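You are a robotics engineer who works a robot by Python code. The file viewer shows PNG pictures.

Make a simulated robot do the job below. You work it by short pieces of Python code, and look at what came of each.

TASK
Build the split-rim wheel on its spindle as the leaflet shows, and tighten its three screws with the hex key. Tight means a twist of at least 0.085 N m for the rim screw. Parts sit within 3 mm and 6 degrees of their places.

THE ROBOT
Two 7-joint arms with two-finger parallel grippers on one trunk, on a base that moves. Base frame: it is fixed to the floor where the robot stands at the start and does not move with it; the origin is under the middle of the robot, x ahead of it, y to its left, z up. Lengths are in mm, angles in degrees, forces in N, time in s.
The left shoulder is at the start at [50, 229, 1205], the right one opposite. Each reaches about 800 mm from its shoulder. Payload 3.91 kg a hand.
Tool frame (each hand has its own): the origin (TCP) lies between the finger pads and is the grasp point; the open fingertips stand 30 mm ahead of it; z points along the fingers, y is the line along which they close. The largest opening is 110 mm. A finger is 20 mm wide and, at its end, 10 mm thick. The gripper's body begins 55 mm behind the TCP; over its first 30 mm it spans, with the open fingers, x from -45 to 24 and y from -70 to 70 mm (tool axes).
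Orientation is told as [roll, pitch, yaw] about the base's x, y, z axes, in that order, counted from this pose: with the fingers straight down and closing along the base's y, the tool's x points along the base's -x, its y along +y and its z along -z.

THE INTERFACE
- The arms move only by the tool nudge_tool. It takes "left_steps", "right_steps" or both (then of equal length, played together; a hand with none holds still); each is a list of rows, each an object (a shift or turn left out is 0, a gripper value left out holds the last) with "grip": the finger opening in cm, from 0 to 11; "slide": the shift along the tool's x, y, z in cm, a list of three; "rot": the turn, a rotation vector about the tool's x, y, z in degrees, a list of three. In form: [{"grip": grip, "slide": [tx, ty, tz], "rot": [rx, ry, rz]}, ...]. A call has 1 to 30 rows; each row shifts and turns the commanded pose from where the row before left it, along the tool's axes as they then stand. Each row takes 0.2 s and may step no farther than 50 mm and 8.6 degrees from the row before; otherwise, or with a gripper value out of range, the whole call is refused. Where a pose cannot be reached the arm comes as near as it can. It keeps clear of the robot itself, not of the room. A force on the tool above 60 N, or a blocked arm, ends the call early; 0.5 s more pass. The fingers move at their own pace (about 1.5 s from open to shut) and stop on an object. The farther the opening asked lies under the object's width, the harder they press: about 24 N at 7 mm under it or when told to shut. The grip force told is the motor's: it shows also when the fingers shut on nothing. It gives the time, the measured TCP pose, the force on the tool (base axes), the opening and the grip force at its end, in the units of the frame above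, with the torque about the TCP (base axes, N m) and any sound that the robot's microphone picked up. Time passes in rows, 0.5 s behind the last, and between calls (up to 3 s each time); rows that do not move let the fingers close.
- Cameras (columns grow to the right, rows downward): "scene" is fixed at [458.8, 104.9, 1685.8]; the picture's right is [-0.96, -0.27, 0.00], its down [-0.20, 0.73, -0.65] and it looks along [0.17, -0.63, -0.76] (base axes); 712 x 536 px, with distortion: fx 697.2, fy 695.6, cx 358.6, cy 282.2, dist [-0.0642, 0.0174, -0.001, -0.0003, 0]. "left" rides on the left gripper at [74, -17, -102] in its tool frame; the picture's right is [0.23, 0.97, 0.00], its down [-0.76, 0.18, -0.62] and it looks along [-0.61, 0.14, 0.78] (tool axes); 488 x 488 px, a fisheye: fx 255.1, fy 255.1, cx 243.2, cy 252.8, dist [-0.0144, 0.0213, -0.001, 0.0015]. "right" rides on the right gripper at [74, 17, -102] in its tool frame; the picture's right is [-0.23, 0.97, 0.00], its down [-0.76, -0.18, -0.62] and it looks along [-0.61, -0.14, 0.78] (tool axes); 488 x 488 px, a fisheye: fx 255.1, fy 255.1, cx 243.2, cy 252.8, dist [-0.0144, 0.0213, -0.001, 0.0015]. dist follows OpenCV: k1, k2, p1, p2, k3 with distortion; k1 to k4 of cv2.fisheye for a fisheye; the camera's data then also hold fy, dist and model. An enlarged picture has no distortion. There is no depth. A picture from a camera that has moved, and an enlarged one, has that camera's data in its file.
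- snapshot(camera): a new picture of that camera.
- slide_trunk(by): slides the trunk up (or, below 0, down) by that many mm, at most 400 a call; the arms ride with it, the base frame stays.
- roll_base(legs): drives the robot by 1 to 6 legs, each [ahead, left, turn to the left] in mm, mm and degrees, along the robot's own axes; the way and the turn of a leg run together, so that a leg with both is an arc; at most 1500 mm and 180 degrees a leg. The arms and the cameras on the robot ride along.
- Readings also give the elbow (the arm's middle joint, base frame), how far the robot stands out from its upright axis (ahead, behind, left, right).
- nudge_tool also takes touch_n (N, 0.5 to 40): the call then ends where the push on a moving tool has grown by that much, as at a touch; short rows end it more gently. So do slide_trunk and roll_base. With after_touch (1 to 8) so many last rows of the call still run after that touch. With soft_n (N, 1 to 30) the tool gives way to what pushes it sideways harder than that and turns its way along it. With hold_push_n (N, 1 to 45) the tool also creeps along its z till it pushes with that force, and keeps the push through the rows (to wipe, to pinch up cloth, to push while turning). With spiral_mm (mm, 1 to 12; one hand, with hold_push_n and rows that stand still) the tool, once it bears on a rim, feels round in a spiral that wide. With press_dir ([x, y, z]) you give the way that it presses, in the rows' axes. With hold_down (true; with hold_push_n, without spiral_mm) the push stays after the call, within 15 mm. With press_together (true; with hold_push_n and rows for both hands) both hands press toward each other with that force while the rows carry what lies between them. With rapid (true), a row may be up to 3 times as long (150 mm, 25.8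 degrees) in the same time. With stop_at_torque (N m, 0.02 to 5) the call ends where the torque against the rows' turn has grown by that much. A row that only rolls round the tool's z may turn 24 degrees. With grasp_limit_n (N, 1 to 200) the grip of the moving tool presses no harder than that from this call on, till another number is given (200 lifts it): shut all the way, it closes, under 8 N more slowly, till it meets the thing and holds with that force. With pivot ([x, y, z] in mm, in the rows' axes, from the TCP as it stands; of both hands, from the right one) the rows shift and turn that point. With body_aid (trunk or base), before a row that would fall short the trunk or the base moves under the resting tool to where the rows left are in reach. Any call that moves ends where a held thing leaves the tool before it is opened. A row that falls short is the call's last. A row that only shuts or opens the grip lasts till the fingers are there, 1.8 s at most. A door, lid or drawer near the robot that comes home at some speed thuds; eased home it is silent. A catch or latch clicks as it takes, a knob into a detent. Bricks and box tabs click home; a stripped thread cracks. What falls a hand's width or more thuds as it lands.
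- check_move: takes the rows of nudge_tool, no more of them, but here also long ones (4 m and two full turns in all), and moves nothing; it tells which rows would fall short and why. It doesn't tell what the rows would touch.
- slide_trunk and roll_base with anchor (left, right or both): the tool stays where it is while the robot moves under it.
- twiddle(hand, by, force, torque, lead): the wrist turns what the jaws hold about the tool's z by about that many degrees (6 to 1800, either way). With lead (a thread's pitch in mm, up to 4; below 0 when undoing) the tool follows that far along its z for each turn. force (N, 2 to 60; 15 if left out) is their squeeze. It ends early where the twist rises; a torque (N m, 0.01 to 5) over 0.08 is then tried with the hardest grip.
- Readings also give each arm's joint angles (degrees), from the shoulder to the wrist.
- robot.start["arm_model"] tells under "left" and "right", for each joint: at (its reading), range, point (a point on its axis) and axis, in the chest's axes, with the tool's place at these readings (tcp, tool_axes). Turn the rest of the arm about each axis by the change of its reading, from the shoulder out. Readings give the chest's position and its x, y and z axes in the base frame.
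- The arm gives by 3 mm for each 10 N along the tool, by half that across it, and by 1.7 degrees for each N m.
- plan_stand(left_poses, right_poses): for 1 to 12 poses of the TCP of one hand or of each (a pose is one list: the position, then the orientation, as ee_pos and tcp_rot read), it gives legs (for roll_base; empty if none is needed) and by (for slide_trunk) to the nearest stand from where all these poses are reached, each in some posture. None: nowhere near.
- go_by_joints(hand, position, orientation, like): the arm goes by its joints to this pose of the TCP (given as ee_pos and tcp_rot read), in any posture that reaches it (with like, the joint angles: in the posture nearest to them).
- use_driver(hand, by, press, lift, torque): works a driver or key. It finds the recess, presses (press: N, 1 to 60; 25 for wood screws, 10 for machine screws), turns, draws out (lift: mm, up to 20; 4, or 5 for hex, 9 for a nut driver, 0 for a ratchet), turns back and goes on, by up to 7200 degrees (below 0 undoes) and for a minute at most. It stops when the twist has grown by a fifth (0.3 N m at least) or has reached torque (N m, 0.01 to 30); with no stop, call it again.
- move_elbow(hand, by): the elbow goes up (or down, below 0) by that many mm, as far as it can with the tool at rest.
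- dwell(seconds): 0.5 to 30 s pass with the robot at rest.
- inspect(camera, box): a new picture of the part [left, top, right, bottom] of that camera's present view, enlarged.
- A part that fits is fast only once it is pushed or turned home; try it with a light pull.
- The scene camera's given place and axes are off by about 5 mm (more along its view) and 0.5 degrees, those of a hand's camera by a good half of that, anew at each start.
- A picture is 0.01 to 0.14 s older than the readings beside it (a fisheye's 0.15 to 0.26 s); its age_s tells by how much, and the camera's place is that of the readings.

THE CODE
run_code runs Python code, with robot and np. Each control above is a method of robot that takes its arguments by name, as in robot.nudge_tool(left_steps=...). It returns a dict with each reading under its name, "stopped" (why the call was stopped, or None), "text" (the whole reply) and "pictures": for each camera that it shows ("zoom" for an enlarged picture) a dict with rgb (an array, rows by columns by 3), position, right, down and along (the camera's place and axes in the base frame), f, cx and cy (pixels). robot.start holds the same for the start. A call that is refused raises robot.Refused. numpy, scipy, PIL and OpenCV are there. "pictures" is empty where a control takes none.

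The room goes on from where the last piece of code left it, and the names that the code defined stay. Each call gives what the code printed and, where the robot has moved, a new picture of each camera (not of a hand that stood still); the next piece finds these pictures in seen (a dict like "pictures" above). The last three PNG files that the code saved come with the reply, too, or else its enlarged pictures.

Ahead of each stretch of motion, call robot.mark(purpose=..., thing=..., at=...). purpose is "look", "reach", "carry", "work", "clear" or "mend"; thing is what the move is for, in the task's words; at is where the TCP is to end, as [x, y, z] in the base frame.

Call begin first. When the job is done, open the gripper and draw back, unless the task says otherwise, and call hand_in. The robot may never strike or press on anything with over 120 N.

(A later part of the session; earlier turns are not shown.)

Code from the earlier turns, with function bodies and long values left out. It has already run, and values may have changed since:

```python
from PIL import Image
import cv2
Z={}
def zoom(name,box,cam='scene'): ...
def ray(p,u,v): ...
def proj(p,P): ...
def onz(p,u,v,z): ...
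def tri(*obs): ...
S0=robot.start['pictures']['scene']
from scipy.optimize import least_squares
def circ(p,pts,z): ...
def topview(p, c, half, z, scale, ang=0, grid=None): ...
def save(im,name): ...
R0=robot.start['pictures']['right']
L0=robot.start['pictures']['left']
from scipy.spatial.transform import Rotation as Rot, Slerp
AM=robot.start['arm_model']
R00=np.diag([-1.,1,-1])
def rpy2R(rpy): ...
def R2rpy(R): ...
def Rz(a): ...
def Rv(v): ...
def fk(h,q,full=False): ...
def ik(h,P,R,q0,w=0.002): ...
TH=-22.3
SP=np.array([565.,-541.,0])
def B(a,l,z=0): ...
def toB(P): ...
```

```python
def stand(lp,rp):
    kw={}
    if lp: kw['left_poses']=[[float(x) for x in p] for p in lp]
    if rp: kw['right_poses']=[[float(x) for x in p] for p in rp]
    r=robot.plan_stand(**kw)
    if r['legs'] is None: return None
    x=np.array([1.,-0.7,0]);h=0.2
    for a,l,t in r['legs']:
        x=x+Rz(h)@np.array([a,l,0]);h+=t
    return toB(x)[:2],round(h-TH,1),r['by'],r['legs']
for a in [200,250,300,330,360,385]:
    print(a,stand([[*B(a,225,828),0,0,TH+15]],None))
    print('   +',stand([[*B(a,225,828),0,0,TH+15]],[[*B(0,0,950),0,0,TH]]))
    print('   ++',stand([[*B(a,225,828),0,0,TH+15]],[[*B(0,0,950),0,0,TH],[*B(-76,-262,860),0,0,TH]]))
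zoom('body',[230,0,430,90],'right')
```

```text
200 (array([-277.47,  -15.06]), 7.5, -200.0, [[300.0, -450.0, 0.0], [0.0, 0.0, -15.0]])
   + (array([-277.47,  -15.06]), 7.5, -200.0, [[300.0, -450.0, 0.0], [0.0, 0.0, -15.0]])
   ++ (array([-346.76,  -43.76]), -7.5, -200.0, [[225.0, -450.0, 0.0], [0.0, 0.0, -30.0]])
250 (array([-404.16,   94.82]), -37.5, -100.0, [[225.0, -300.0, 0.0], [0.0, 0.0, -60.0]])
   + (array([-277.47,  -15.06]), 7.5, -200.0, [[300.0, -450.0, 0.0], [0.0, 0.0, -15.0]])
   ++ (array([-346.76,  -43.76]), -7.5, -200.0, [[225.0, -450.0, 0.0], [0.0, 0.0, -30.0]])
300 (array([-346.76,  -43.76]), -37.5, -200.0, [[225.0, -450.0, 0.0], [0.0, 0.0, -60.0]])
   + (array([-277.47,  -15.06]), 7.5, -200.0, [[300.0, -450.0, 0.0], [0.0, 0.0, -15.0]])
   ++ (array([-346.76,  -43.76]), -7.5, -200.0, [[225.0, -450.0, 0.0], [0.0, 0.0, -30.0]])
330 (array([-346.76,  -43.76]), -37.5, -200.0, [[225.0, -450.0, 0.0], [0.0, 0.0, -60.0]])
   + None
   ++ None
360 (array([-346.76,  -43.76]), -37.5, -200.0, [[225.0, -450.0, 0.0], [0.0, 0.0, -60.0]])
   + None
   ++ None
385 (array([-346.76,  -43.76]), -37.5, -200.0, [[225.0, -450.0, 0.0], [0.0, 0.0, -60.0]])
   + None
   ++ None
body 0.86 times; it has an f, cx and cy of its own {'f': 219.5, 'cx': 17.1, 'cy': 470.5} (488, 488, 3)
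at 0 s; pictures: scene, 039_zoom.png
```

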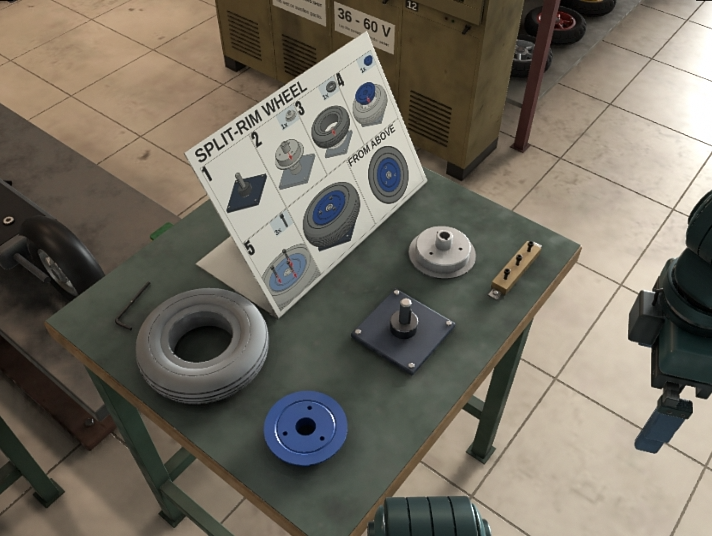

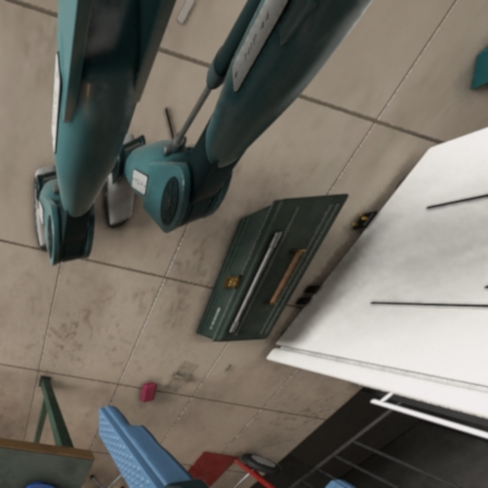

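```python
ST=dict(robot.start)
def upd(r):
    for k,v in r.items():
        if k!='pictures': ST[k]=v
    return r
def pose(h): return np.array(ST[h+'_ee_pos'],float),rpy2R(ST[h+'_tcp_rot'])
def down(yawB): return rpy2R([0,0,TH+yawB])
def ik_at(h,P,R,q0,standB=(-400,0,0),cz=1205):
    C=B(standB[0],standB[1],cz);Rc=Rz(TH+standB[2])
    return ik(h,Rc.T@(P-C),Rc.T@R,np.array(q0,float))
for n,h,P,y in [('white','right',B(45,-177,850),0),('spin','right',B(0,0,960),0),('spin','right',B(0,0,880),-30),('s3','right',B(-76,-262,860),0),('s1','right',B(-76,-181,860),0),('tyre','left',B(168,270,855),45),('tyre set','left',B(-52,52,885),45),('blue','left',B(3,264,842),0),('blue set','left',B(0,34,900),0)]:
    q,e=ik_at(h,P,down(y),AM[h]['at']);print(n,q.round(),round(e,1),fk(h,q,True)[2][3].round())
# keyway and key directions
c=onz('white',358.5,157.5,846);k=onz('white',370,185,846);print('keyway',np.degrees(np.arctan2(*(k-c)[1::-1])),np.linalg.norm(k-c))
print(tri(('spin',393,151),('r2',207,305)))
k=tri(('spin',393,151),('r2',207,305))[0]-tri(('spin',364,106),('r2',200,342))[0];print('key',np.degrees(np.arctan2(k[1],k[0])),k)
for uv in [(454,238),(277,265)]:
    k=onz('white',*uv,823)-[539,-723.3,0];print('hole',np.degrees(np.arctan2(k[1],k[0])),np.hypot(k[0],k[1]))
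```

```text
white [ -65.  146.   31.  110.  -82.   38. -119.] 64.3 [ 295. -394.   96.]
spin [ -65.  146.   59.  121.  -81.   55. -100.] 114.5 [ 296. -388.  103.]
spin [-65. 146.  48. 123. -87.  45. -70.] 148.9 [ 296. -390.  100.]
s3 [ -65.  136.   22.  125. -106.   40. -103.] 0.0 [ 263. -441.   79.]
s1 [ -65.  146.   28.  128. -103.   39.  -92.] 27.2 [ 295. -395.   95.]
tyre [  81.   34. -106.   62.  -87.   68. -106.] 0.0 [314. 385. -48.]
tyre set [  81.   25. -106.  113. -105.   75.  -44.] 0.0 [335. 341. -49.]
blue [  83.   55. -114.  107. -104.   63. -124.] 0.0 [239. 473. -32.]
blue set [  86.   20. -106.  102.  -98.   74.  -97.] 0.0 [346. 317. -29.]
keyway 117.88885680638806 10.89950616044545
(array([ 555.58, -535.85,  863.33]), array([2.61, 2.61]))
key 156.81573229695934 [ -9.46   4.05 -11.88]
hole 177.2868620638949 30.57757503139913
hole 58.19087514499657 29.372534590543754
at 0 s; pictures: none, as the robot has not moved
```

```python
def leg_to(P,head):
    x,y,h=ST['robot x, y, heading'];d=(Rz(-h)@np.array([P[0]-x,P[1]-y,0]))[:2]
    t=np.radians(head-h)
    M=np.eye(2) if abs(t)<1e-4 else np.array([[np.sin(t)/t,-(1-np.cos(t))/t],[(1-np.cos(t))/t,np.sin(t)/t]])
    v=np.linalg.solve(M,d);return [float(v[0]),float(v[1]),float(head-h)]
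def show(r,hs=('left','right')):
    print('stopped:',r.get('stopped'),'| clock',ST['clock'])
    for h in hs:
        print(h,'B',toB(ST[h+'_ee_pos']),'rpy',ST[h+'_tcp_rot'],'F',ST[h+'_contact_force'],'T',ST[h+'_torque'],'w',ST[h+'_grip_width'],'gf',ST[h+'_gripper_force'],'q',ST[h+'_joint angles'])
    ex=[l for l in r['text'].split('\n') if not l.startswith(('left_','right_','clock','trunk travel','robot x','stands out','chest'))]
    if ex: print('\n'.join(ex))
T=B(-400,0);leg=leg_to(T,TH);print(leg)
robot.mark(purpose='reach',thing='silver rim half',at=[float(x) for x in T+Rz(TH)@np.array([284,-305,1144])])
r=upd(robot.roll_base(legs=[leg]));print(r['text'])
```

```text
[266.49546949528786, -346.3688122303851, -22.5]
clock: 4.0
left_ee_pos: [600.2, -605.1, 1092.7]
left_tcp_rot: [0.0, 0.0, -22.4]
left_contact_force: [0.2, 0.0, -0.3]
left_torque: [0.0, -0.02, 0.0]
left_grip_width: 110.0
left_gripper_force: 0.0
left_joint angles: [103.8, 6.4, -94.1, 80.1, -76.0, 89.9, -106.8]
left_elbow: [610.8, -306.2, 1281.4]
right_ee_pos: [338.6, -785.0, 1144.3]
right_tcp_rot: [0.0, 0.0, -22.7]
right_contact_force: [-0.4, 0.7, -0.2]
right_torque: [0.02, -0.03, 0.0]
right_grip_width: 109.8
right_gripper_force: 0.1
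right_joint angles: [-8.0, 106.5, 31.8, 133.5, -62.1, 94.8, -129.5]
right_elbow: [66.2, -905.2, 1304.1]
trunk travel left (down, up): [-425.0, 78.0]
robot x, y, heading: [192.3, -394.8, -22.5]
stands out: [502.0, 295.0, 301.0, 594.0]
chest position: [192.6, -393.3, 1204.0]
chest axes: [[0.9238, -0.3829, -0.0001], [0.3829, 0.9238, 0.0002], [0.0, -0.0002, 1.0]]
at 4 s; pictures: scene, right, left
```

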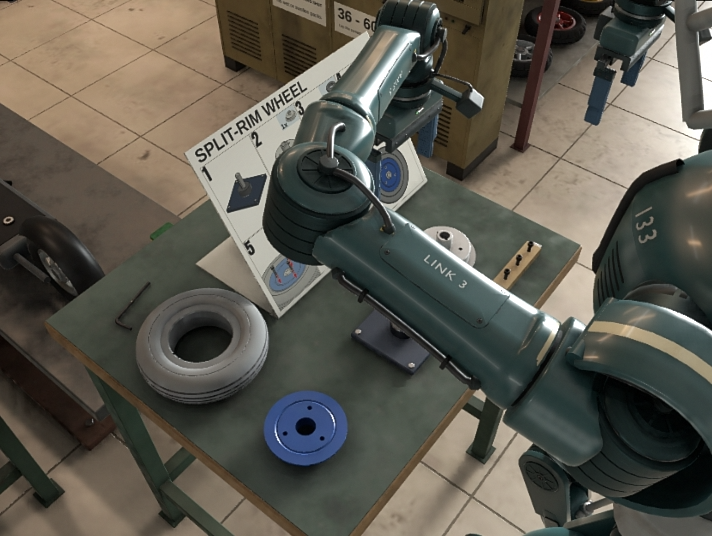

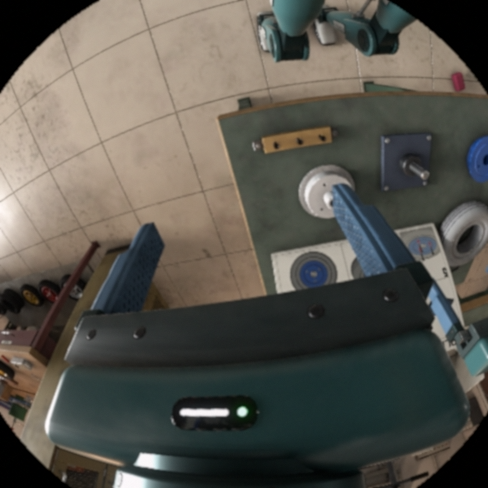

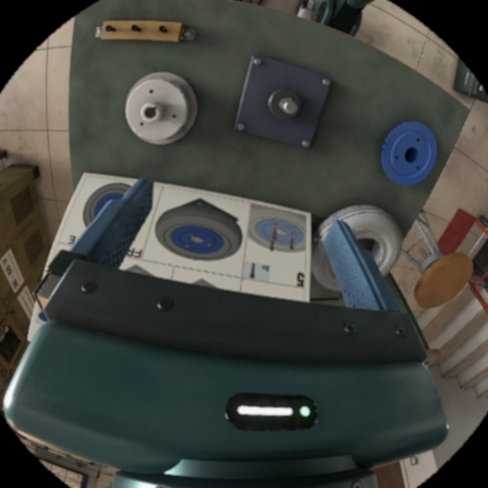

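```python
ZP={}
def zoom(name,box,cam='scene',quiet=False):
    r=robot.inspect(camera=cam,box=[int(round(x)) for x in box])
    Z[name]=r['pictures']['zoom'];Z[name]['cam']=cam
    if cam!='scene': ZP[name]=pose(cam)
    if not quiet: print(name,r['text'].split(';')[0],{a:b for a,b in Z[name].items() if a in('f','cx','cy')})
    return Z[name]
for k in ['r1','r2','r3']: ZP[k]=(np.array(robot.start['right_ee_pos']),rpy2R(robot.start['right_tcp_rot']));Z[k]['cam']='right'
for k in ['le1','le2','le3']: ZP[k]=(np.array(robot.start['left_ee_pos']),rpy2R(robot.start['left_tcp_rot']));Z[k]['cam']='left'
for k in ['white','spin','screws','blue','tyre','key']: Z[k]['cam']='scene'
zoom('La',[235,55,335,150],'left');zoom('Lb',[120,68,202,148],'left');zoom('Lc',[375,115,445,190],'left')
```

```text
La 3.12 times {'f': 795.4, 'cx': 67.8, 'cy': 827.7}
Lb 3.51 times {'f': 895.8, 'cx': 615.5, 'cy': 882.4}
Lc 3.30 times {'f': 841.9, 'cx': -491.2, 'cy': 695.2}
at 4 s; pictures: 043_zoom.png, 044_zoom.png, 045_zoom.png
```

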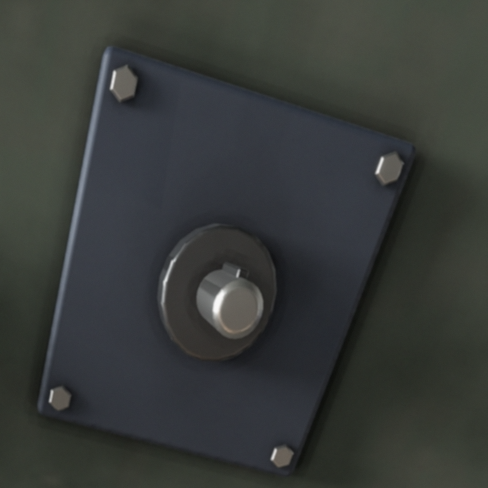

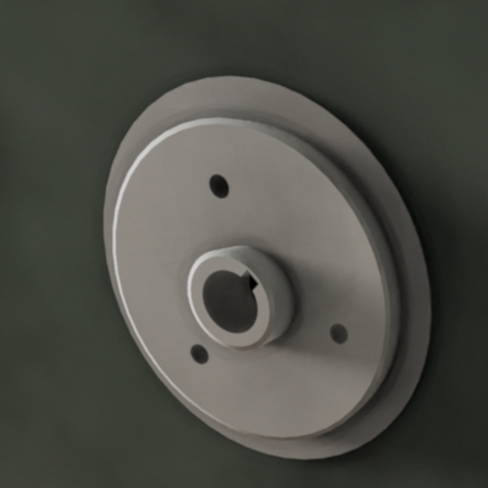

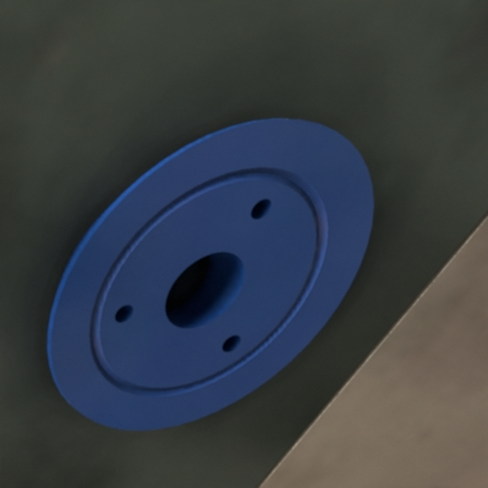

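```python
zoom('Ra',[375,128,440,195],'right');zoom('Rb',[292,158,360,225],'right');zoom('Rc',[252,110,340,170],'right')
```

```text
Ra 3.77 times {'f': 962.0, 'cx': -559.2, 'cy': 698.5}
Rb 5.86 times {'f': 1495.9, 'cx': -291.5, 'cy': 642.9}
Rc 4.60 times {'f': 1173.8, 'cx': -42.3, 'cy': 832.4}
at 4 s; pictures: 046_zoom.png, 047_zoom.png, 048_zoom.png
```

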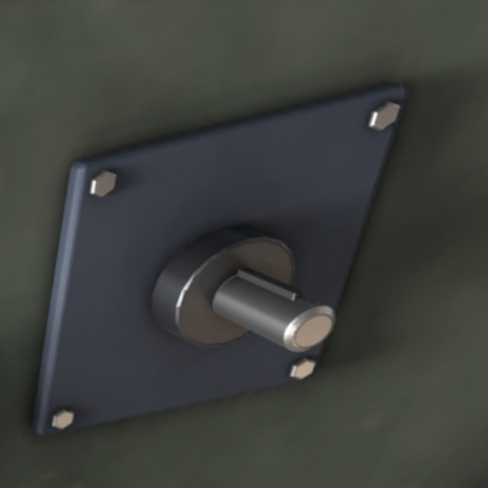

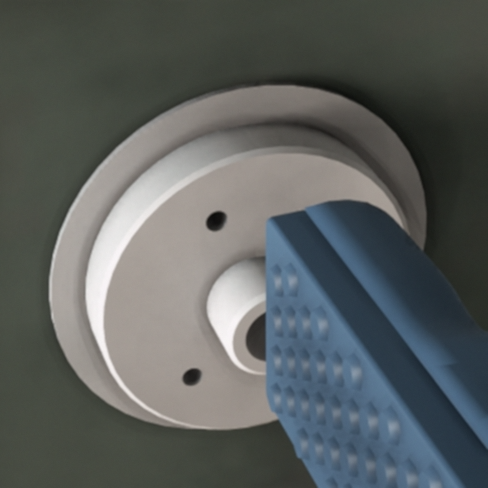

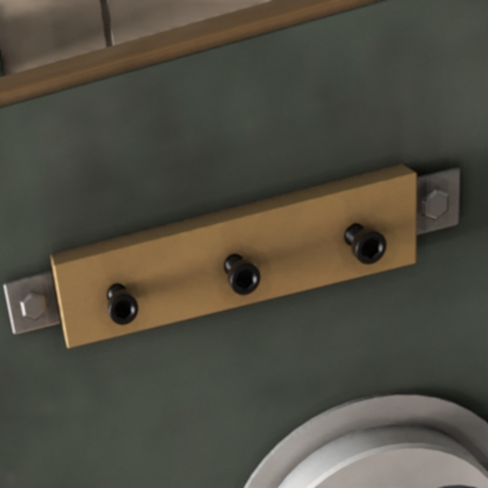

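```python
OBS={
'spin':[('spin',364.5,106),('r2',200,342),('La',237.5,308),('Ra',314,330.5)],
'bNL':[('spin',397.5,466.5),('r2',342.5,175),('le2',157,239),('La',389,169),('Ra',386,116)],
'bFL':[('spin',95,275),('r2',335,327.5),('le2',168,357.5),('La',282.5,456.5),('Ra',304.5,369.5)],
'bFR':[('spin',313,52),('r2',128,304.5),('La',59,398.5),('Ra',64,420)],
'bNR':[('spin',609,227),('La',123.5,83.5),('Ra',104.5,184)],
'bh1':[('blue',457.5,324),('r3',172.5,272),('le1',329,253),('Lc',260.5,209)],
'bh2':[('blue',384,141),('r3',104.5,326.5),('le1',271,284),('Lc',123,314)],
'bh3':[('blue',238.5,295),('r3',200,337.5),('le1',358.5,324.5),('Lc',231,343.5)],
's1':[('screws',283,277),('r1',286,243),('Rc',370.5,247.5)],
's2':[('screws',356,193),('r1',218,234),('Rc',245,279.5)],
's3':[('screws',426,112),('r1',150,225),('Rc',123,310.5)],
'wh1':[('white',454,238),('r1',320,334),('Lb',219,186),('Rb',216.5,221)],
'wh2':[('white',277.5,265),('Lb',339,333.5)],
'wh3':[('Lb',199.5,354),('Rb',191.5,377)],
'whub':[('white',358.5,157.5),('Lb',229.5,301)],
'hb':[('screws',211,411),('r1',354,221),('Rc',436,204)],
}
CAL={c:np.zeros(6) for c in ['scene','left','right']}
def cor(p,x=None):
    if isinstance(p,str): p=Z[p]
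    if x is None: x=CAL[p['cam']]
    M=np.array([p['right'],p['down'],p['along']]).T
    u,_,vt=np.linalg.svd(M);M=u@vt
    q=dict(p);q['position']=p['position']+M@x[:3];M=M@Rv(x[3:]);q['right'],q['down'],q['along']=M.T
    return q
PT={}
def bundle(verbose=True,sig=0.12,extra=None):
    names=list(OBS);cams=['scene','left','right']
    x0=np.r_[np.concatenate([CAL[c] for c in cams]),np.concatenate([tri(*[(cor(p),u,v) for p,u,v in OBS[n]])[0] for n in names])]
    used=sorted({o[0] for n in names for o in OBS[n]})
    def f(x,det=False):
        C={p:cor(p,x[6*cams.index(Z[p]['cam']):][:6]) for p in used};res=[];d={}
        for i,n in enumerate(names):
            P=x[18+3*i:21+3*i];d[n]=[]
            for p,u,v in OBS[n]:
                o,dr=ray(C[p],u,v);e=np.cross(P-o,dr);dist=np.linalg.norm(P-o)
                res+=list(e/(sig+dist*0.0004));d[n].append(round(float(np.linalg.norm(e)),2))
        for j,c in enumerate(cams):
            s=(5,0.5) if c=='scene' else (2.5,0.3)
            res+=list(x[6*j:6*j+3]/s[0])+list(x[6*j+3:6*j+6]/s[1])
        if extra: res+=list(extra({c:x[6*j:6*j+6] for j,c in enumerate(cams)},{n:x[18+3*i:21+3*i] for i,n in enumerate(names)}))
        return d if det else np.array(res)
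    s=least_squares(f,x0,loss='soft_l1')
    for j,c in enumerate(cams): CAL[c]=s.x[6*j:6*j+6]
    d=f(s.x,True);cov=np.linalg.inv(s.jac.T@s.jac);sd=np.sqrt(np.diag(cov))
    for i,n in enumerate(names):
        PT[n]=s.x[18+3*i:21+3*i]
        if verbose: print(n,toB(PT[n]),'sd',sd[18+3*i:21+3*i],d[n])
    for j,c in enumerate(cams): print(c,CAL[c],'sd',sd[6*j:6*j+6])
bundle()
```

```text
spin [  1.11  -1.22 873.91] sd [2.5  2.16 1.99] [0.48, 0.43, 0.33, 0.07]
bNL [-49.56  49.92 810.58] sd [2.6  2.13 2.01] [0.2, 0.06, 0.12, 0.17, 0.25]
bFL [ 52.26  49.81 810.75] sd [2.76 2.27 2.02] [0.12, 0.23, 0.28, 0.21, 0.1]
bFR [ 52.2  -52.52 810.44] sd [2.7  2.19 2.06] [0.05, 0.38, 0.11, 0.3]
bNR [-49.9  -52.02 810.27] sd [2.52 2.06 2.08] [0.3, 0.06, 0.04]
bh1 [-26.34 230.64 821.84] sd [2.78 2.3  2.03] [0.05, 0.09, 0.08, 0.11]
bh2 [ 18.71 204.38 821.64] sd [2.82 2.34 2.04] [0.16, 0.12, 0.14, 0.03]
bh3 [ 18.66 256.28 821.8 ] sd [2.87 2.38 2.07] [0.02, 0.27, 0.21, 0.07]
s1 [ -73.74 -186.09  833.39] sd [2.37 1.93 2.16] [0.14, 0.61, 0.36]
s2 [ -73.89 -226.3   833.38] sd [2.34 1.91 2.21] [0.13, 0.02, 0.02]
s3 [ -73.81 -266.53  832.86] sd [2.33 1.9  2.28] [0.18, 0.3, 0.26]
wh1 [  17.87 -190.26  821.54] sd [2.51 2.06 2.09] [0.13, 0.09, 0.07, 0.08]
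wh2 [  51.2  -150.11  822.04] sd [2.6  2.17 2.59] [0.1, 0.02]
wh3 [  69.26 -199.38  821.17] sd [2.59 2.13 2.1 ] [0.05, 0.07]
whub [  46.08 -180.44  843.98] sd [2.51 2.19 2.68] [0.22, 0.04]
hb [ -74.07 -156.93  803.88] sd [2.44 1.96 2.16] [0.43, 0.12, 0.11]
scene [-0.99  2.87 -2.83  0.12 -0.   -0.22] sd [3.67 4.24 2.95 0.22 0.21 0.17]
left [-1.8   0.82  0.49  0.1  -0.08 -0.16] sd [2.12 2.1  1.94 0.24 0.08 0.07]
right [ 0.14 -1.75 -0.98 -0.29 -0.28  0.03] sd [1.71 2.02 1.79 0.18 0.13 0.09]
at 4 s; pictures: none, as the robot has not moved
```

```python
def virt(p,P,half,n=600,up=None):
    # virtual pinhole view aimed at P; half = half width in mm at P
    if isinstance(p,str): p=cor(p)
    o=p['position'];a=np.array(P,float)-o;D=np.linalg.norm(a);a/=D
    dn=p['down'] if up is None else -np.array(up,float)
    r=np.cross(dn,a);r/=np.linalg.norm(r);d=np.cross(a,r);f=n/2/half*D
    jj,ii=np.meshgrid(np.arange(n),np.arange(n))
    X=o+100*(((jj-n/2)/f)[...,None]*r+((ii-n/2)/f)[...,None]*d+a)
    uv=proj(p,X.reshape(-1,3)).reshape(n,n,2).astype(np.float32)
    return dict(rgb=cv2.remap(np.ascontiguousarray(p['rgb']),uv[...,0],uv[...,1],cv2.INTER_CUBIC),position=o,right=r,down=d,along=a,f=f,cx=n/2,cy=n/2)
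def draw(p,lines,im=None,k=1,col=(255,255,0),gamma=1.0):
    if isinstance(p,str): p=cor(p)
    if im is None:
        im=cv2.resize(np.ascontiguousarray(p['rgb']),None,fx=k,fy=k,interpolation=cv2.INTER_CUBIC)
        if gamma!=1: im=(255*(im/255.)**gamma).astype(np.uint8)
    for L in lines:
        uv=(proj(p,L)+0.5)*k-0.5
        if len(uv)==1: cv2.drawMarker(im,tuple(int(round(t)) for t in uv[0]),col,cv2.MARKER_CROSS,9,1)
        else: cv2.polylines(im,[np.round(uv*16).astype(np.int32)],False,col,1,cv2.LINE_AA,4)
    return im
def ring(c,r,z=None,R=np.eye(3),n=73):
    t=np.linspace(0,2*np.pi,n);c=np.array([c[0],c[1],c[2] if z is None else z],float)
    return c+np.c_[r*np.cos(t),r*np.sin(t),0*t]@R.T
def fingers(h,w=None,ps=None):
    P,R=ps or pose(h);w=ST[h+'_grip_width'] if w is None else w
    return [P+np.array([[10,s*w/2,0],[10,s*w/2,30],[-10,s*w/2,30],[-10,s*w/2,0]])@R.T for s in(-1,1)]+[P+np.array([[10,s*w/2,30],[10,s*(w/2+10),30]])@R.T for s in(-1,1)]
zoom('Rf1',[125,210,180,265],'right');zoom('Rf2',[315,170,370,225],'right')
zoom('Lf1',[115,170,170,225],'left');zoom('Lf2',[310,210,365,265],'left')
save(np.hstack([draw(n,fingers('right')) for n in ['Rf1','Rf2']]),'fr.png')
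save(np.hstack([draw(n,fingers('left')) for n in ['Lf1','Lf2']]),'fl.png')
```

```text
Rf1 7.14 times {'f': 1820.4, 'cx': 935.3, 'cy': 363.5}
Rf2 6.93 times {'f': 1767.1, 'cx': -514.1, 'cy': 670.6}
Lf1 6.90 times {'f': 1760.7, 'cx': 1010.5, 'cy': 669.5}
Lf2 7.14 times {'f': 1820.4, 'cx': -478.1, 'cy': 363.9}
at 4 s; pictures: fr.png, fl.png
```

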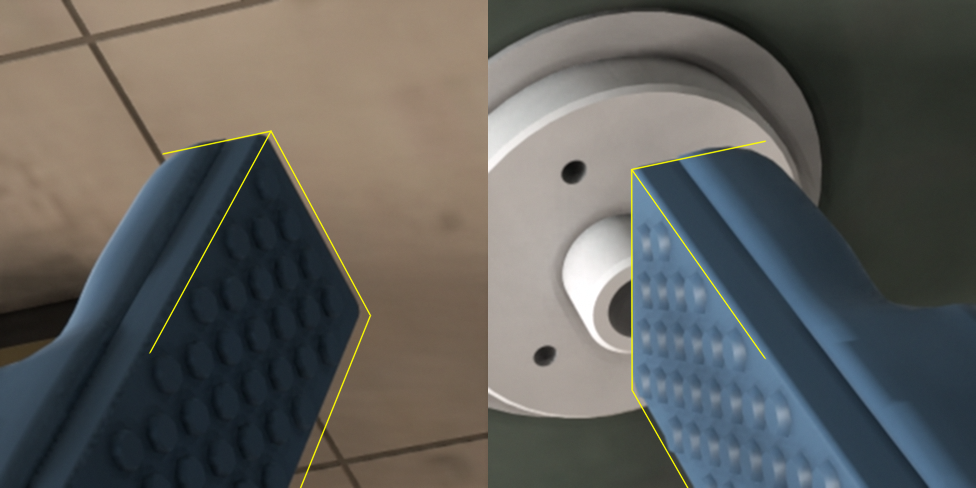

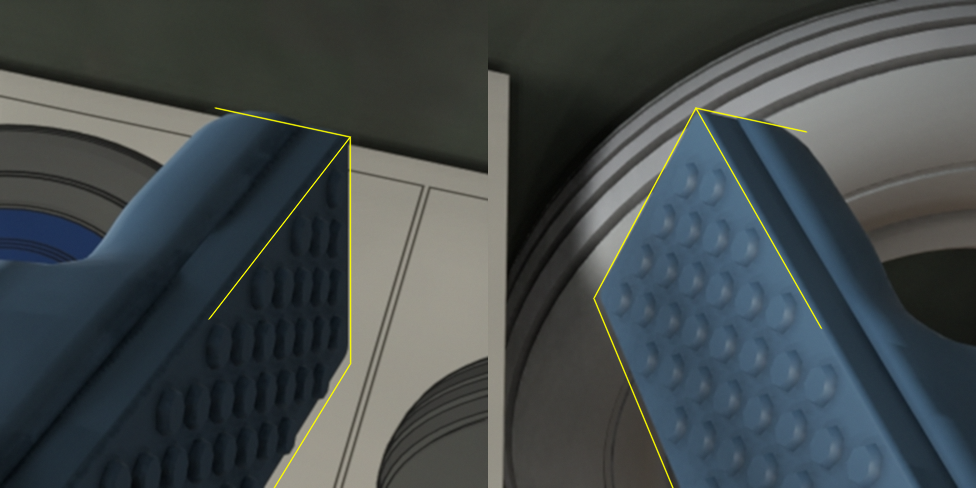

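```python
FO=[('Rf1',(10,-54.9,30),(267,133)),('Rf1',(-10,-54.9,30),(359,311)),('Rf2',(10,54.9,30),(145,169)),('Rf2',(-10,54.9,30),(146,390)),
    ('Lf1',(10,-55,30),(350,137)),('Lf1',(-10,-55,30),(350,360)),('Lf2',(10,55,30),(208,108)),('Lf2',(-10,55,30),(106,298))]
def extra(C,P):
    res=[]
    for p,t,uv in FO:
        o,d=ray(cor(p,C[Z[p]['cam']]),*uv);X=ZP[p][0]+ZP[p][1]@np.array(t,float)
        res+=list(np.cross(X-o,d)/0.25)
    return res
bundle(extra=extra)
sp=np.mean([PT[k] for k in ['bNL','bFL','bFR','bNR']],0);print('plate centre',toB(sp))
wc=np.mean([PT[k] for k in ['wh1','wh2','wh3']],0);print('white',toB(wc))
for k in ['wh1','wh2','wh3']: d=toB(PT[k])-toB(wc);print(k,np.degrees(np.arctan2(d[1],d[0])),np.hypot(d[0],d[1]))
bc=np.mean([PT[k] for k in ['bh1','bh2','bh3']],0);print('blue',toB(bc))
for k in ['bh1','bh2','bh3']: d=toB(PT[k])-toB(bc);print(k,np.degrees(np.arctan2(d[1],d[0])),np.hypot(d[0],d[1]))
zt=wc[2]
W=[ring(wc,45,zt),ring(wc,46.5,zt-1.5),ring(wc,58,zt-19),ring(wc,14,zt+21),ring(wc,12.7,zt+22),ring(wc,8.8,zt+22)]
save(np.hstack([draw('white',W)[:488],draw('Lb',W)]),'w.png')
W=[ring(sp,22,826),ring(sp,8.5,826),ring(sp,8.5,872),ring(sp,6,874)]
save(np.hstack([draw('spin',W)[:488,150:600],draw('La',W),draw('Ra',W)]),'s.png')
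```

```text
spin [  1.72  -0.97 873.38] sd [0.65 0.33 0.54] [0.5, 0.47, 0.41, 0.07]
bNL [-48.91  50.24 809.98] sd [0.72 0.35 0.47] [0.19, 0.06, 0.11, 0.13, 0.25]
bFL [ 52.98  50.15 810.25] sd [0.76 0.37 0.5 ] [0.11, 0.21, 0.27, 0.23, 0.15]
bFR [ 52.92 -52.26 809.87] sd [0.73 0.34 0.62] [0.07, 0.35, 0.12, 0.3]
bNR [-49.26 -51.78 809.66] sd [0.7  0.31 0.66] [0.28, 0.04, 0.04]
bh1 [-25.74 231.04 821.53] sd [0.78 0.4  0.46] [0.04, 0.07, 0.11, 0.11]
bh2 [ 19.33 204.79 821.36] sd [0.78 0.41 0.48] [0.16, 0.14, 0.15, 0.04]
bh3 [ 19.27 256.7  821.59] sd [0.8  0.43 0.51] [0.02, 0.24, 0.17, 0.08]
s1 [ -73.09 -185.88  832.65] sd [0.7  0.35 0.67] [0.15, 0.62, 0.36]
s2 [ -73.23 -226.11  832.62] sd [0.63 0.35 0.7 ] [0.14, 0.02, 0.02]
s3 [ -73.15 -266.37  832.07] sd [0.66 0.37 0.76] [0.2, 0.3, 0.26]
wh1 [  18.54 -190.07  820.93] sd [0.67 0.32 0.59] [0.17, 0.03, 0.07, 0.1]
wh2 [  51.9  -149.98  821.33] sd [0.7  0.61 1.59] [0.07, 0.02]
wh3 [  69.93 -199.21  820.68] sd [0.72 0.37 0.77] [0.05, 0.06]
whub [  46.75 -180.37  843.24] sd [0.64 0.78 1.72] [0.28, 0.05]
hb [ -73.39 -156.7   803.14] sd [0.68 0.36 0.67] [0.4, 0.11, 0.11]
scene [-1.01  3.06 -2.65  0.12 -0.04 -0.18] sd [3.39 4.08 2.1  0.22 0.18 0.12]
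left [-1.92  0.5   0.67 -0.02 -0.05 -0.14] sd [0.21 0.44 0.36 0.16 0.05 0.03]
right [ 0.24 -2.02 -0.36 -0.34 -0.26  0.04] sd [0.23 0.28 0.32 0.08 0.05 0.03]
plate centre [  1.93  -0.91 809.94]
white [  46.79 -179.75  820.98]
wh1 -159.9424343654494 30.076851256260017
wh2 80.2577245582887 30.21155638913039
wh3 -40.06319672200933 30.23558069526282
blue [  4.29 230.84 821.49]
bh1 179.6238126550986 30.029125621472527
bh2 -60.001581391210706 30.086775955286985
bh3 59.907007167606174 29.88763920196531
at 4 s; pictures: w.png, s.png
```

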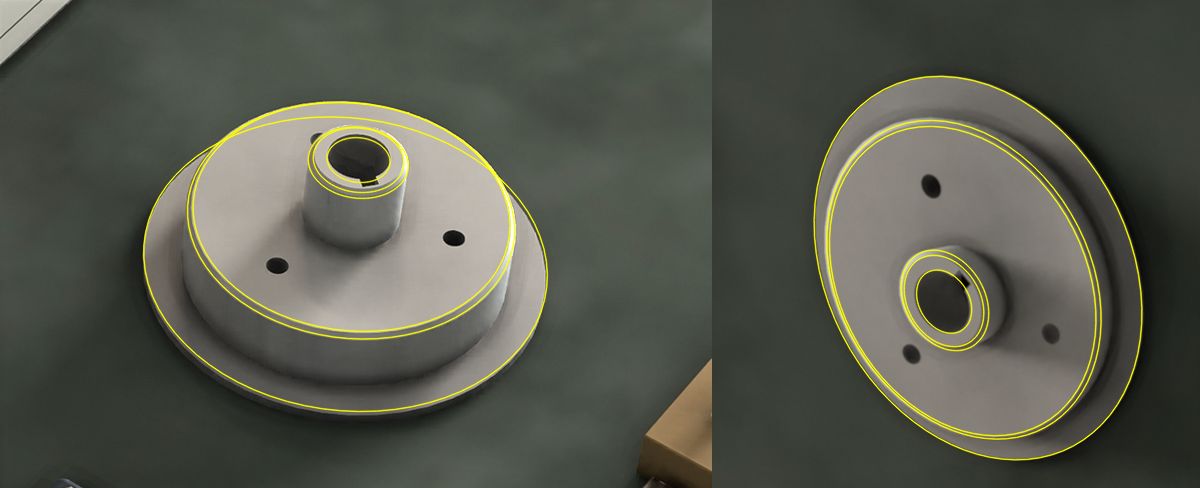

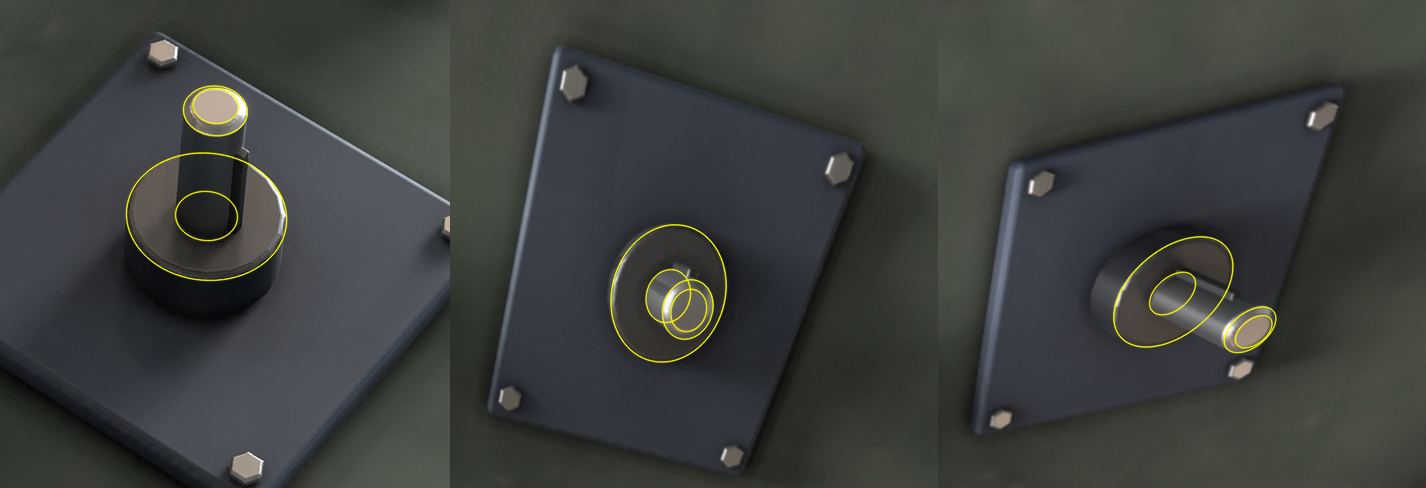

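```python
def tv(name,c,half,z,scale,grid=None,gamma=1):
    im=topview(cor(name),c,half,z,scale,TH,None)
    if gamma!=1: im=(255*(im/255.)**gamma).astype(np.uint8)
    n=im.shape[0]
    if grid:
        ov=im.copy()
        for k in range(-int(half//grid),int(half//grid)+1):
            q=int(round(n/2+k*grid*scale));col=(255,0,0) if k==0 else (255,255,0)
            cv2.line(ov,(q,0),(q,n),col,1);cv2.line(ov,(0,q),(n,q),col,1)
        im=cv2.addWeighted(im,0.7,ov,0.3,0)
    return im
a=np.hstack([tv('La',sp,16,860,12,5),tv('Ra',sp,16,860,12,5),tv('spin',sp,16,860,12,5)])
b=np.hstack([tv('Lb',wc,16,844,12,5),tv('white',wc,16,844,12,5),tv('La',sp,16,873.4,12,5)])
save(np.vstack([a,b]),'k.png')
zoom('Rt',[425,195,488,272],'right');zoom('Lt',[305,200,410,298],'left')
bore=[(218,255),(355,128),(482,215),(335,340),(255,170),(450,297)]
low=[(240,305),(270,238),(320,200),(385,187),(440,199),(478,228)]
for z in [840,843,846]: c,r,e=circ(cor('tyre'),bore,z);print(z,toB([*c,0]),r)
for z in [803,805,807]: c,r,e=circ(cor('tyre'),low,z);print(z,toB([*c,0]),r,e)
tc=B(219,218)
W=[ring(tc,48.5,843),ring(tc,47,805),ring(tc,58,843),ring(tc,76,849),ring(tc,100,824),ring(tc,97,837)]
save(np.hstack([draw('tyre',W)[25:513],draw('Rt',W),draw('Lt',W)]),'t.png')
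```

```text
Rt 3.29 times {'f': 838.3, 'cx': -728.2, 'cy': 340.6}
Lt 3.58 times {'f': 912.0, 'cx': -225.7, 'cy': 260.6}
840 [220.07 219.66   0.  ] 48.28
843 [218.06 220.87   0.  ] 48.11
846 [216.06 222.08   0.  ] 47.94
803 [220.79 219.18   0.  ] 47.07 [ 0.21 -0.58  0.45  0.09 -0.23  0.06]
805 [219.5  219.95   0.  ] 46.96 [ 0.21 -0.58  0.45  0.09 -0.23  0.06]
807 [218.22 220.73   0.  ] 46.86 [ 0.21 -0.58  0.45  0.09 -0.23  0.06]
at 4 s; pictures: k.png, t.png
```

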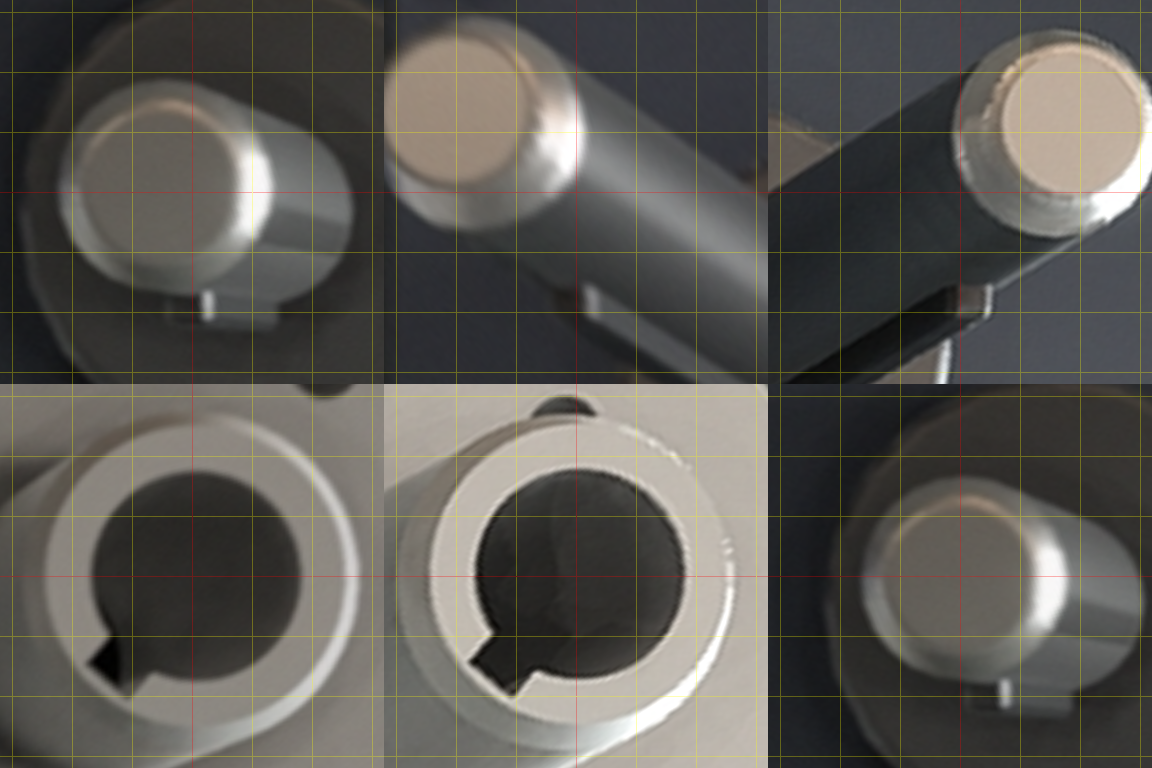

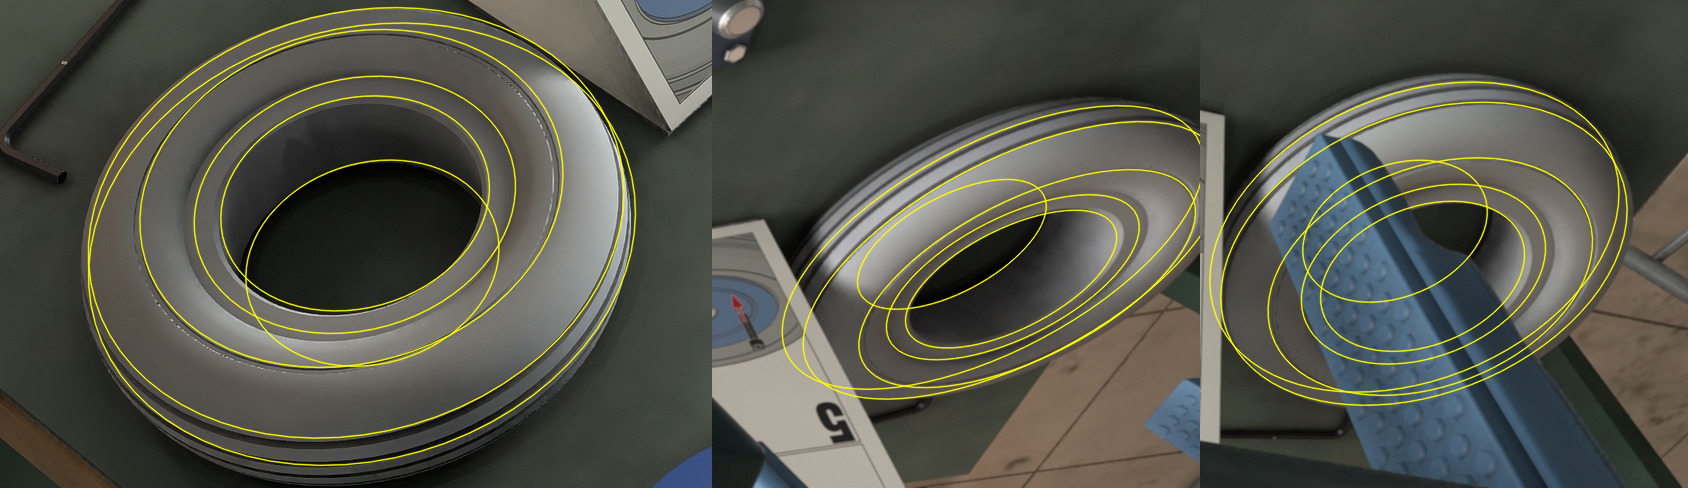

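```python
def dense(start,wps,blend):
    Ps=[np.array(start[0],float)]+[np.array(w[0],float) for w in wps];Rs=[start[1]]+[w[1] for w in wps]
    Ls=[max(np.linalg.norm(Ps[i+1]-Ps[i]),np.degrees(Rot.from_matrix(Rs[i].T@Rs[i+1]).magnitude())*5.8,1e-3) for i in range(len(wps))]
    s=np.r_[0,np.cumsum(Ls)];sl=Slerp(s,Rot.from_matrix(Rs));Ps=np.array(Ps)
    def at(t):
        t=min(max(t,0),s[-1]);p=np.array([np.interp(t,s,Ps[:,k]) for k in range(3)])
        for i in range(1,len(s)-1):
            b=min(blend,Ls[i-1]/2,Ls[i]/2)
            if abs(t-s[i])<b:
                u=(t-s[i]+b)/(2*b);A=Ps[i]-(Ps[i]-Ps[i-1])*b/Ls[i-1];C=Ps[i]+(Ps[i+1]-Ps[i])*b/Ls[i]
                p=(1-u)**2*A+2*u*(1-u)*Ps[i]+u*u*C
        return p,sl(t).as_matrix()
    return at,s[-1]
def prof(n):
    v=np.array([min(1,(i+0.7)/2.5,(n-i-0.5)/3.5) for i in range(n)]);return np.r_[0,np.cumsum(v)/v.sum()]
def nrows(L,step):
    n=1
    while np.diff(prof(n)).max()*L>step: n+=1
    return n
def mkrows(start,wps,step=45,blend=40,grip=None,n=None):
    at,L=dense(start,wps,blend);n=n or nrows(L,step);P,R=start;rows=[]
    for t in prof(n)[1:]*L:
        p,r=at(t);row={'slide':[float(x) for x in R.T@(p-P)/10],'rot':[float(x) for x in Rot.from_matrix(R.T@r).as_rotvec(degrees=True)]}
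        if grip is not None: row['grip']=grip/10
        rows.append(row);P,R=p,r
    return rows
def plan(left=None,right=None,step=45,blend=40,gl=None,gr=None):
    n=max(nrows(dense(pose(h),w,blend)[1],step) for h,w in(('left',left),('right',right)) if w);kw={}
    if left: kw['left_steps']=mkrows(pose('left'),left,step,blend,gl,n)
    if right: kw['right_steps']=mkrows(pose('right'),right,step,blend,gr,n)
    return kw
def go(left=None,right=None,step=45,blend=40,gl=None,gr=None,**k):
    r=upd(robot.nudge_tool(**plan(left,right,step,blend,gl,gr),**k));show(r,[h for h,w in(('left',left),('right',right)) if w]);return r
def chk(left=None,right=None,step=45,blend=40):
    print(robot.check_move(**plan(left,right,step,blend))['text'])
def mark(p,t,at): robot.mark(purpose=p,thing=t,at=[round(float(x),1) for x in at])
def atz(P,z): return np.array([P[0],P[1],z],float)
tc=B(220.5,220)
ty=45;tdir=Rz(TH+ty)@np.array([0,1.,0]);TG=tc+tdir*73.5
chk(left=[(B(130,200,1060),down(30)),(atz(TG,960),down(ty))],right=[(atz(wc,940),down(-40))])
chk(right=[(atz(wc,940),down(-40)),(atz(wc,853),down(-40)),(atz(wc,950),down(-40)),(atz(sp,950),down(0)),(atz(sp,882),down(0))])
def ikn(h,P,R,q0):
    C=np.array(ST['chest position']);Rc=np.array(ST['chest axes']).T
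    q,e=ik(h,Rc.T@(P-C),Rc.T@R,np.array(q0,float));return q.round(),round(e,1),toB(C+Rc@fk(h,q,True)[2][3]).round()
for P,y in [(atz(wc,940),-40),(atz(wc,853),-40),(atz(sp,950),0),(B(-73,-226,860),0)]:
    print(ikn('right',P,down(y),[70,40,-100,100,-100,70,-100]))
```

```text
right hand would fall short: row 11, 12 (row 11: joint 1, 2 at its end (1 is at the shoulder); short by 5.0 mm and 1.0 degrees; another posture of the arm reaches the last pose; with body_aid the robot looks for a place from which the rows are in reach)
right hand would fall short: row 8, 9, 10, 14, 15, 16, 17, 18, 19, 20, 21 (row 8: joint 1, 2 at its end (1 is at the shoulder); short by 9.0 mm and 1.0 degrees; another posture of the arm reaches the last pose; with body_aid the robot looks for a place from which the rows are in reach)
(array([ 83.,  43., -94., 104., -97.,  82., -79.]), np.float64(0.0), array([-113., -431., 1173.]))
(array([  74.,   40.,  -98.,   97., -105.,   74.,  -80.]), np.float64(0.0), array([-112., -419., 1132.]))
(array([ 84.,  15., -95.,  99., -97.,  84., -96.]), np.float64(0.0), array([ -49., -296., 1172.]))
(array([  74.,   58., -104.,  125., -114.,   72., -109.]), np.float64(0.0), array([-182., -488., 1149.]))
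at 4 s; pictures: scene
```

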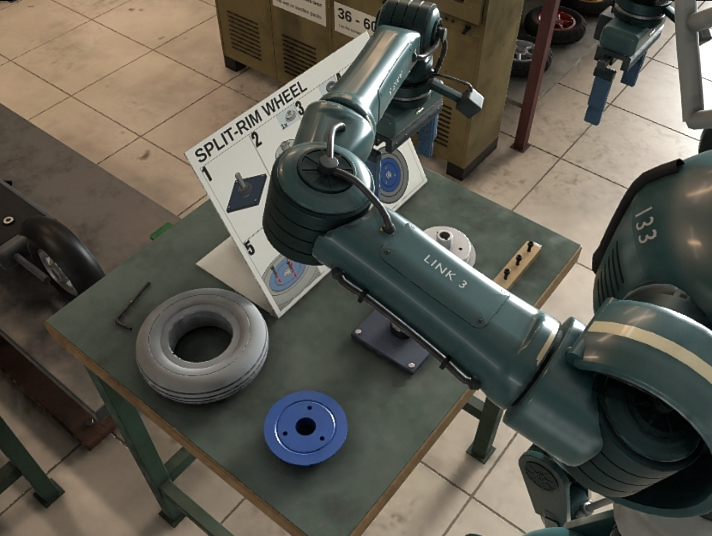

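```python
mark('reach','tyre',atz(TG,930))
r=go(left=[(B(130,200,1040),down(33)),(atz(TG,930),down(ty))],gl=80,blend=90)
q0=np.array(ST['right_joint angles']);q1=np.array([83,43,-94,104,-97,82,-79.])
C=np.array(ST['chest position']);Rc=np.array(ST['chest axes']).T
for t in np.linspace(0,1,9):
    p,R,pts=fk('right',q0+(q1-q0)*t,True);print(toB(C+Rc@p).round(),R[:,2],toB(C+Rc@pts[3]).round())
```

```text
stopped: None | clock 6.7
left B [168.98 272.39 930.1 ] rpy [0.1, 0.0, 22.7] F [1.2, -0.7, -0.4] T [0.0, -0.01, -0.02] w 80.0 gf 0.1 q [87.7, 38.6, -103.0, 68.5, -86.3, 75.9, -105.1]
left joints allow a turn about the tool's z of: [60.0, -280.0]
[-116. -312. 1144.] [-0.  0. -1.] [-320. -530. 1301.]
[ -98. -334. 1123.] [ 0.02  0.13 -0.99] [-335. -542. 1258.]
[ -79. -340. 1094.] [ 0.04  0.24 -0.97] [-332. -546. 1214.]
[ -56. -329. 1061.] [ 0.03  0.33 -0.94] [-314. -543. 1174.]
[ -33. -301. 1029.] [ 0.    0.38 -0.93] [-281. -532. 1144.]
[ -10. -263. 1001.] [-0.04  0.38 -0.92] [-240. -515. 1127.]
[   9. -223.  977.] [-0.06  0.32 -0.95] [-194. -492. 1127.]
[  27. -192.  958.] [-0.06  0.19 -0.98] [-149. -465. 1144.]
[  48. -179.  945.] [ 0.    0.01 -1.  ] [-112. -433. 1176.]
at 7 s; pictures: scene, left
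```

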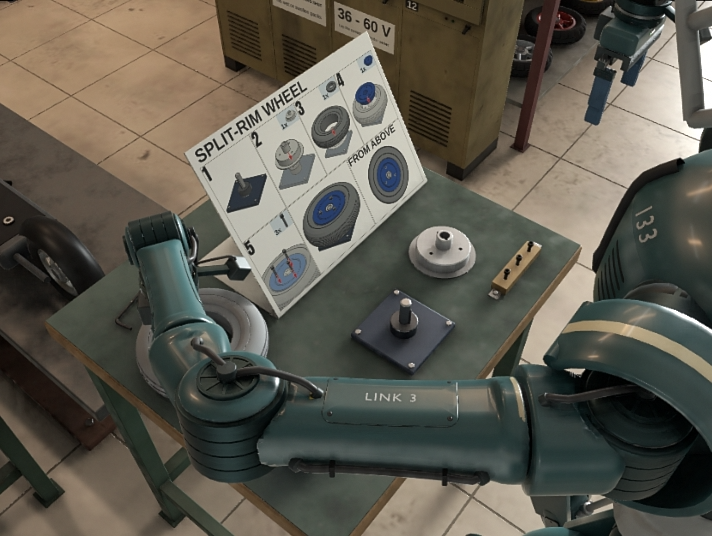

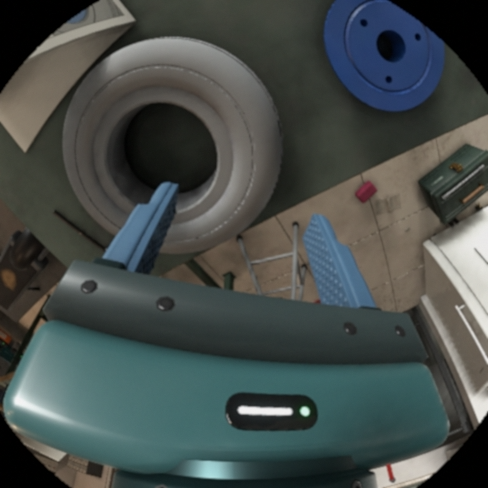

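```python
mark('reach','silver rim half',atz(wc,853))
r=upd(robot.go_by_joints(hand='right',position=[float(x) for x in atz(wc,925)],orientation=[0,0,TH-40],like=[81,43,-95,103,-99,80,-79]));show(r,['right'])
def zat(name,P,half,cam,quiet=True):
    # enlarge round the point P (half width in mm)
    p=robot.snapshot(camera=cam)['pictures'][cam] if cam not in LAST else LAST[cam]
    p=dict(p);p['cam']=cam;p=cor(p)
    uv=proj(p,P)[0];D=np.linalg.norm(np.array(P)-p['position']);h=max(half/D*p['f'],4)
    H,W=p['rgb'].shape[:2]
    return zoom(name,[max(0,uv[0]-h),max(0,uv[1]-h),min(W,uv[0]+h),min(H,uv[1]+h)],cam,quiet)
LAST={}
zat('Rw',atz(wc,825),48,'right');zat('Rs',atz(sp,835),70,'right');zat('Lb2',bc,45,'left')
```

```text
stopped: None | clock 10.9
right B [  47.  -181.   924.7] rpy [0.2, 0.1, -62.3] F [0.3, 0.4, -0.2] T [-0.03, -0.01, 0.01] w 109.8 gf 0.1 q [78.9, 42.5, -92.5, 102.9, -100.3, 82.0, -79.0]
at 11 s; pictures: scene, right, 062_zoom.png, 064_zoom.png, 066_zoom.png
```

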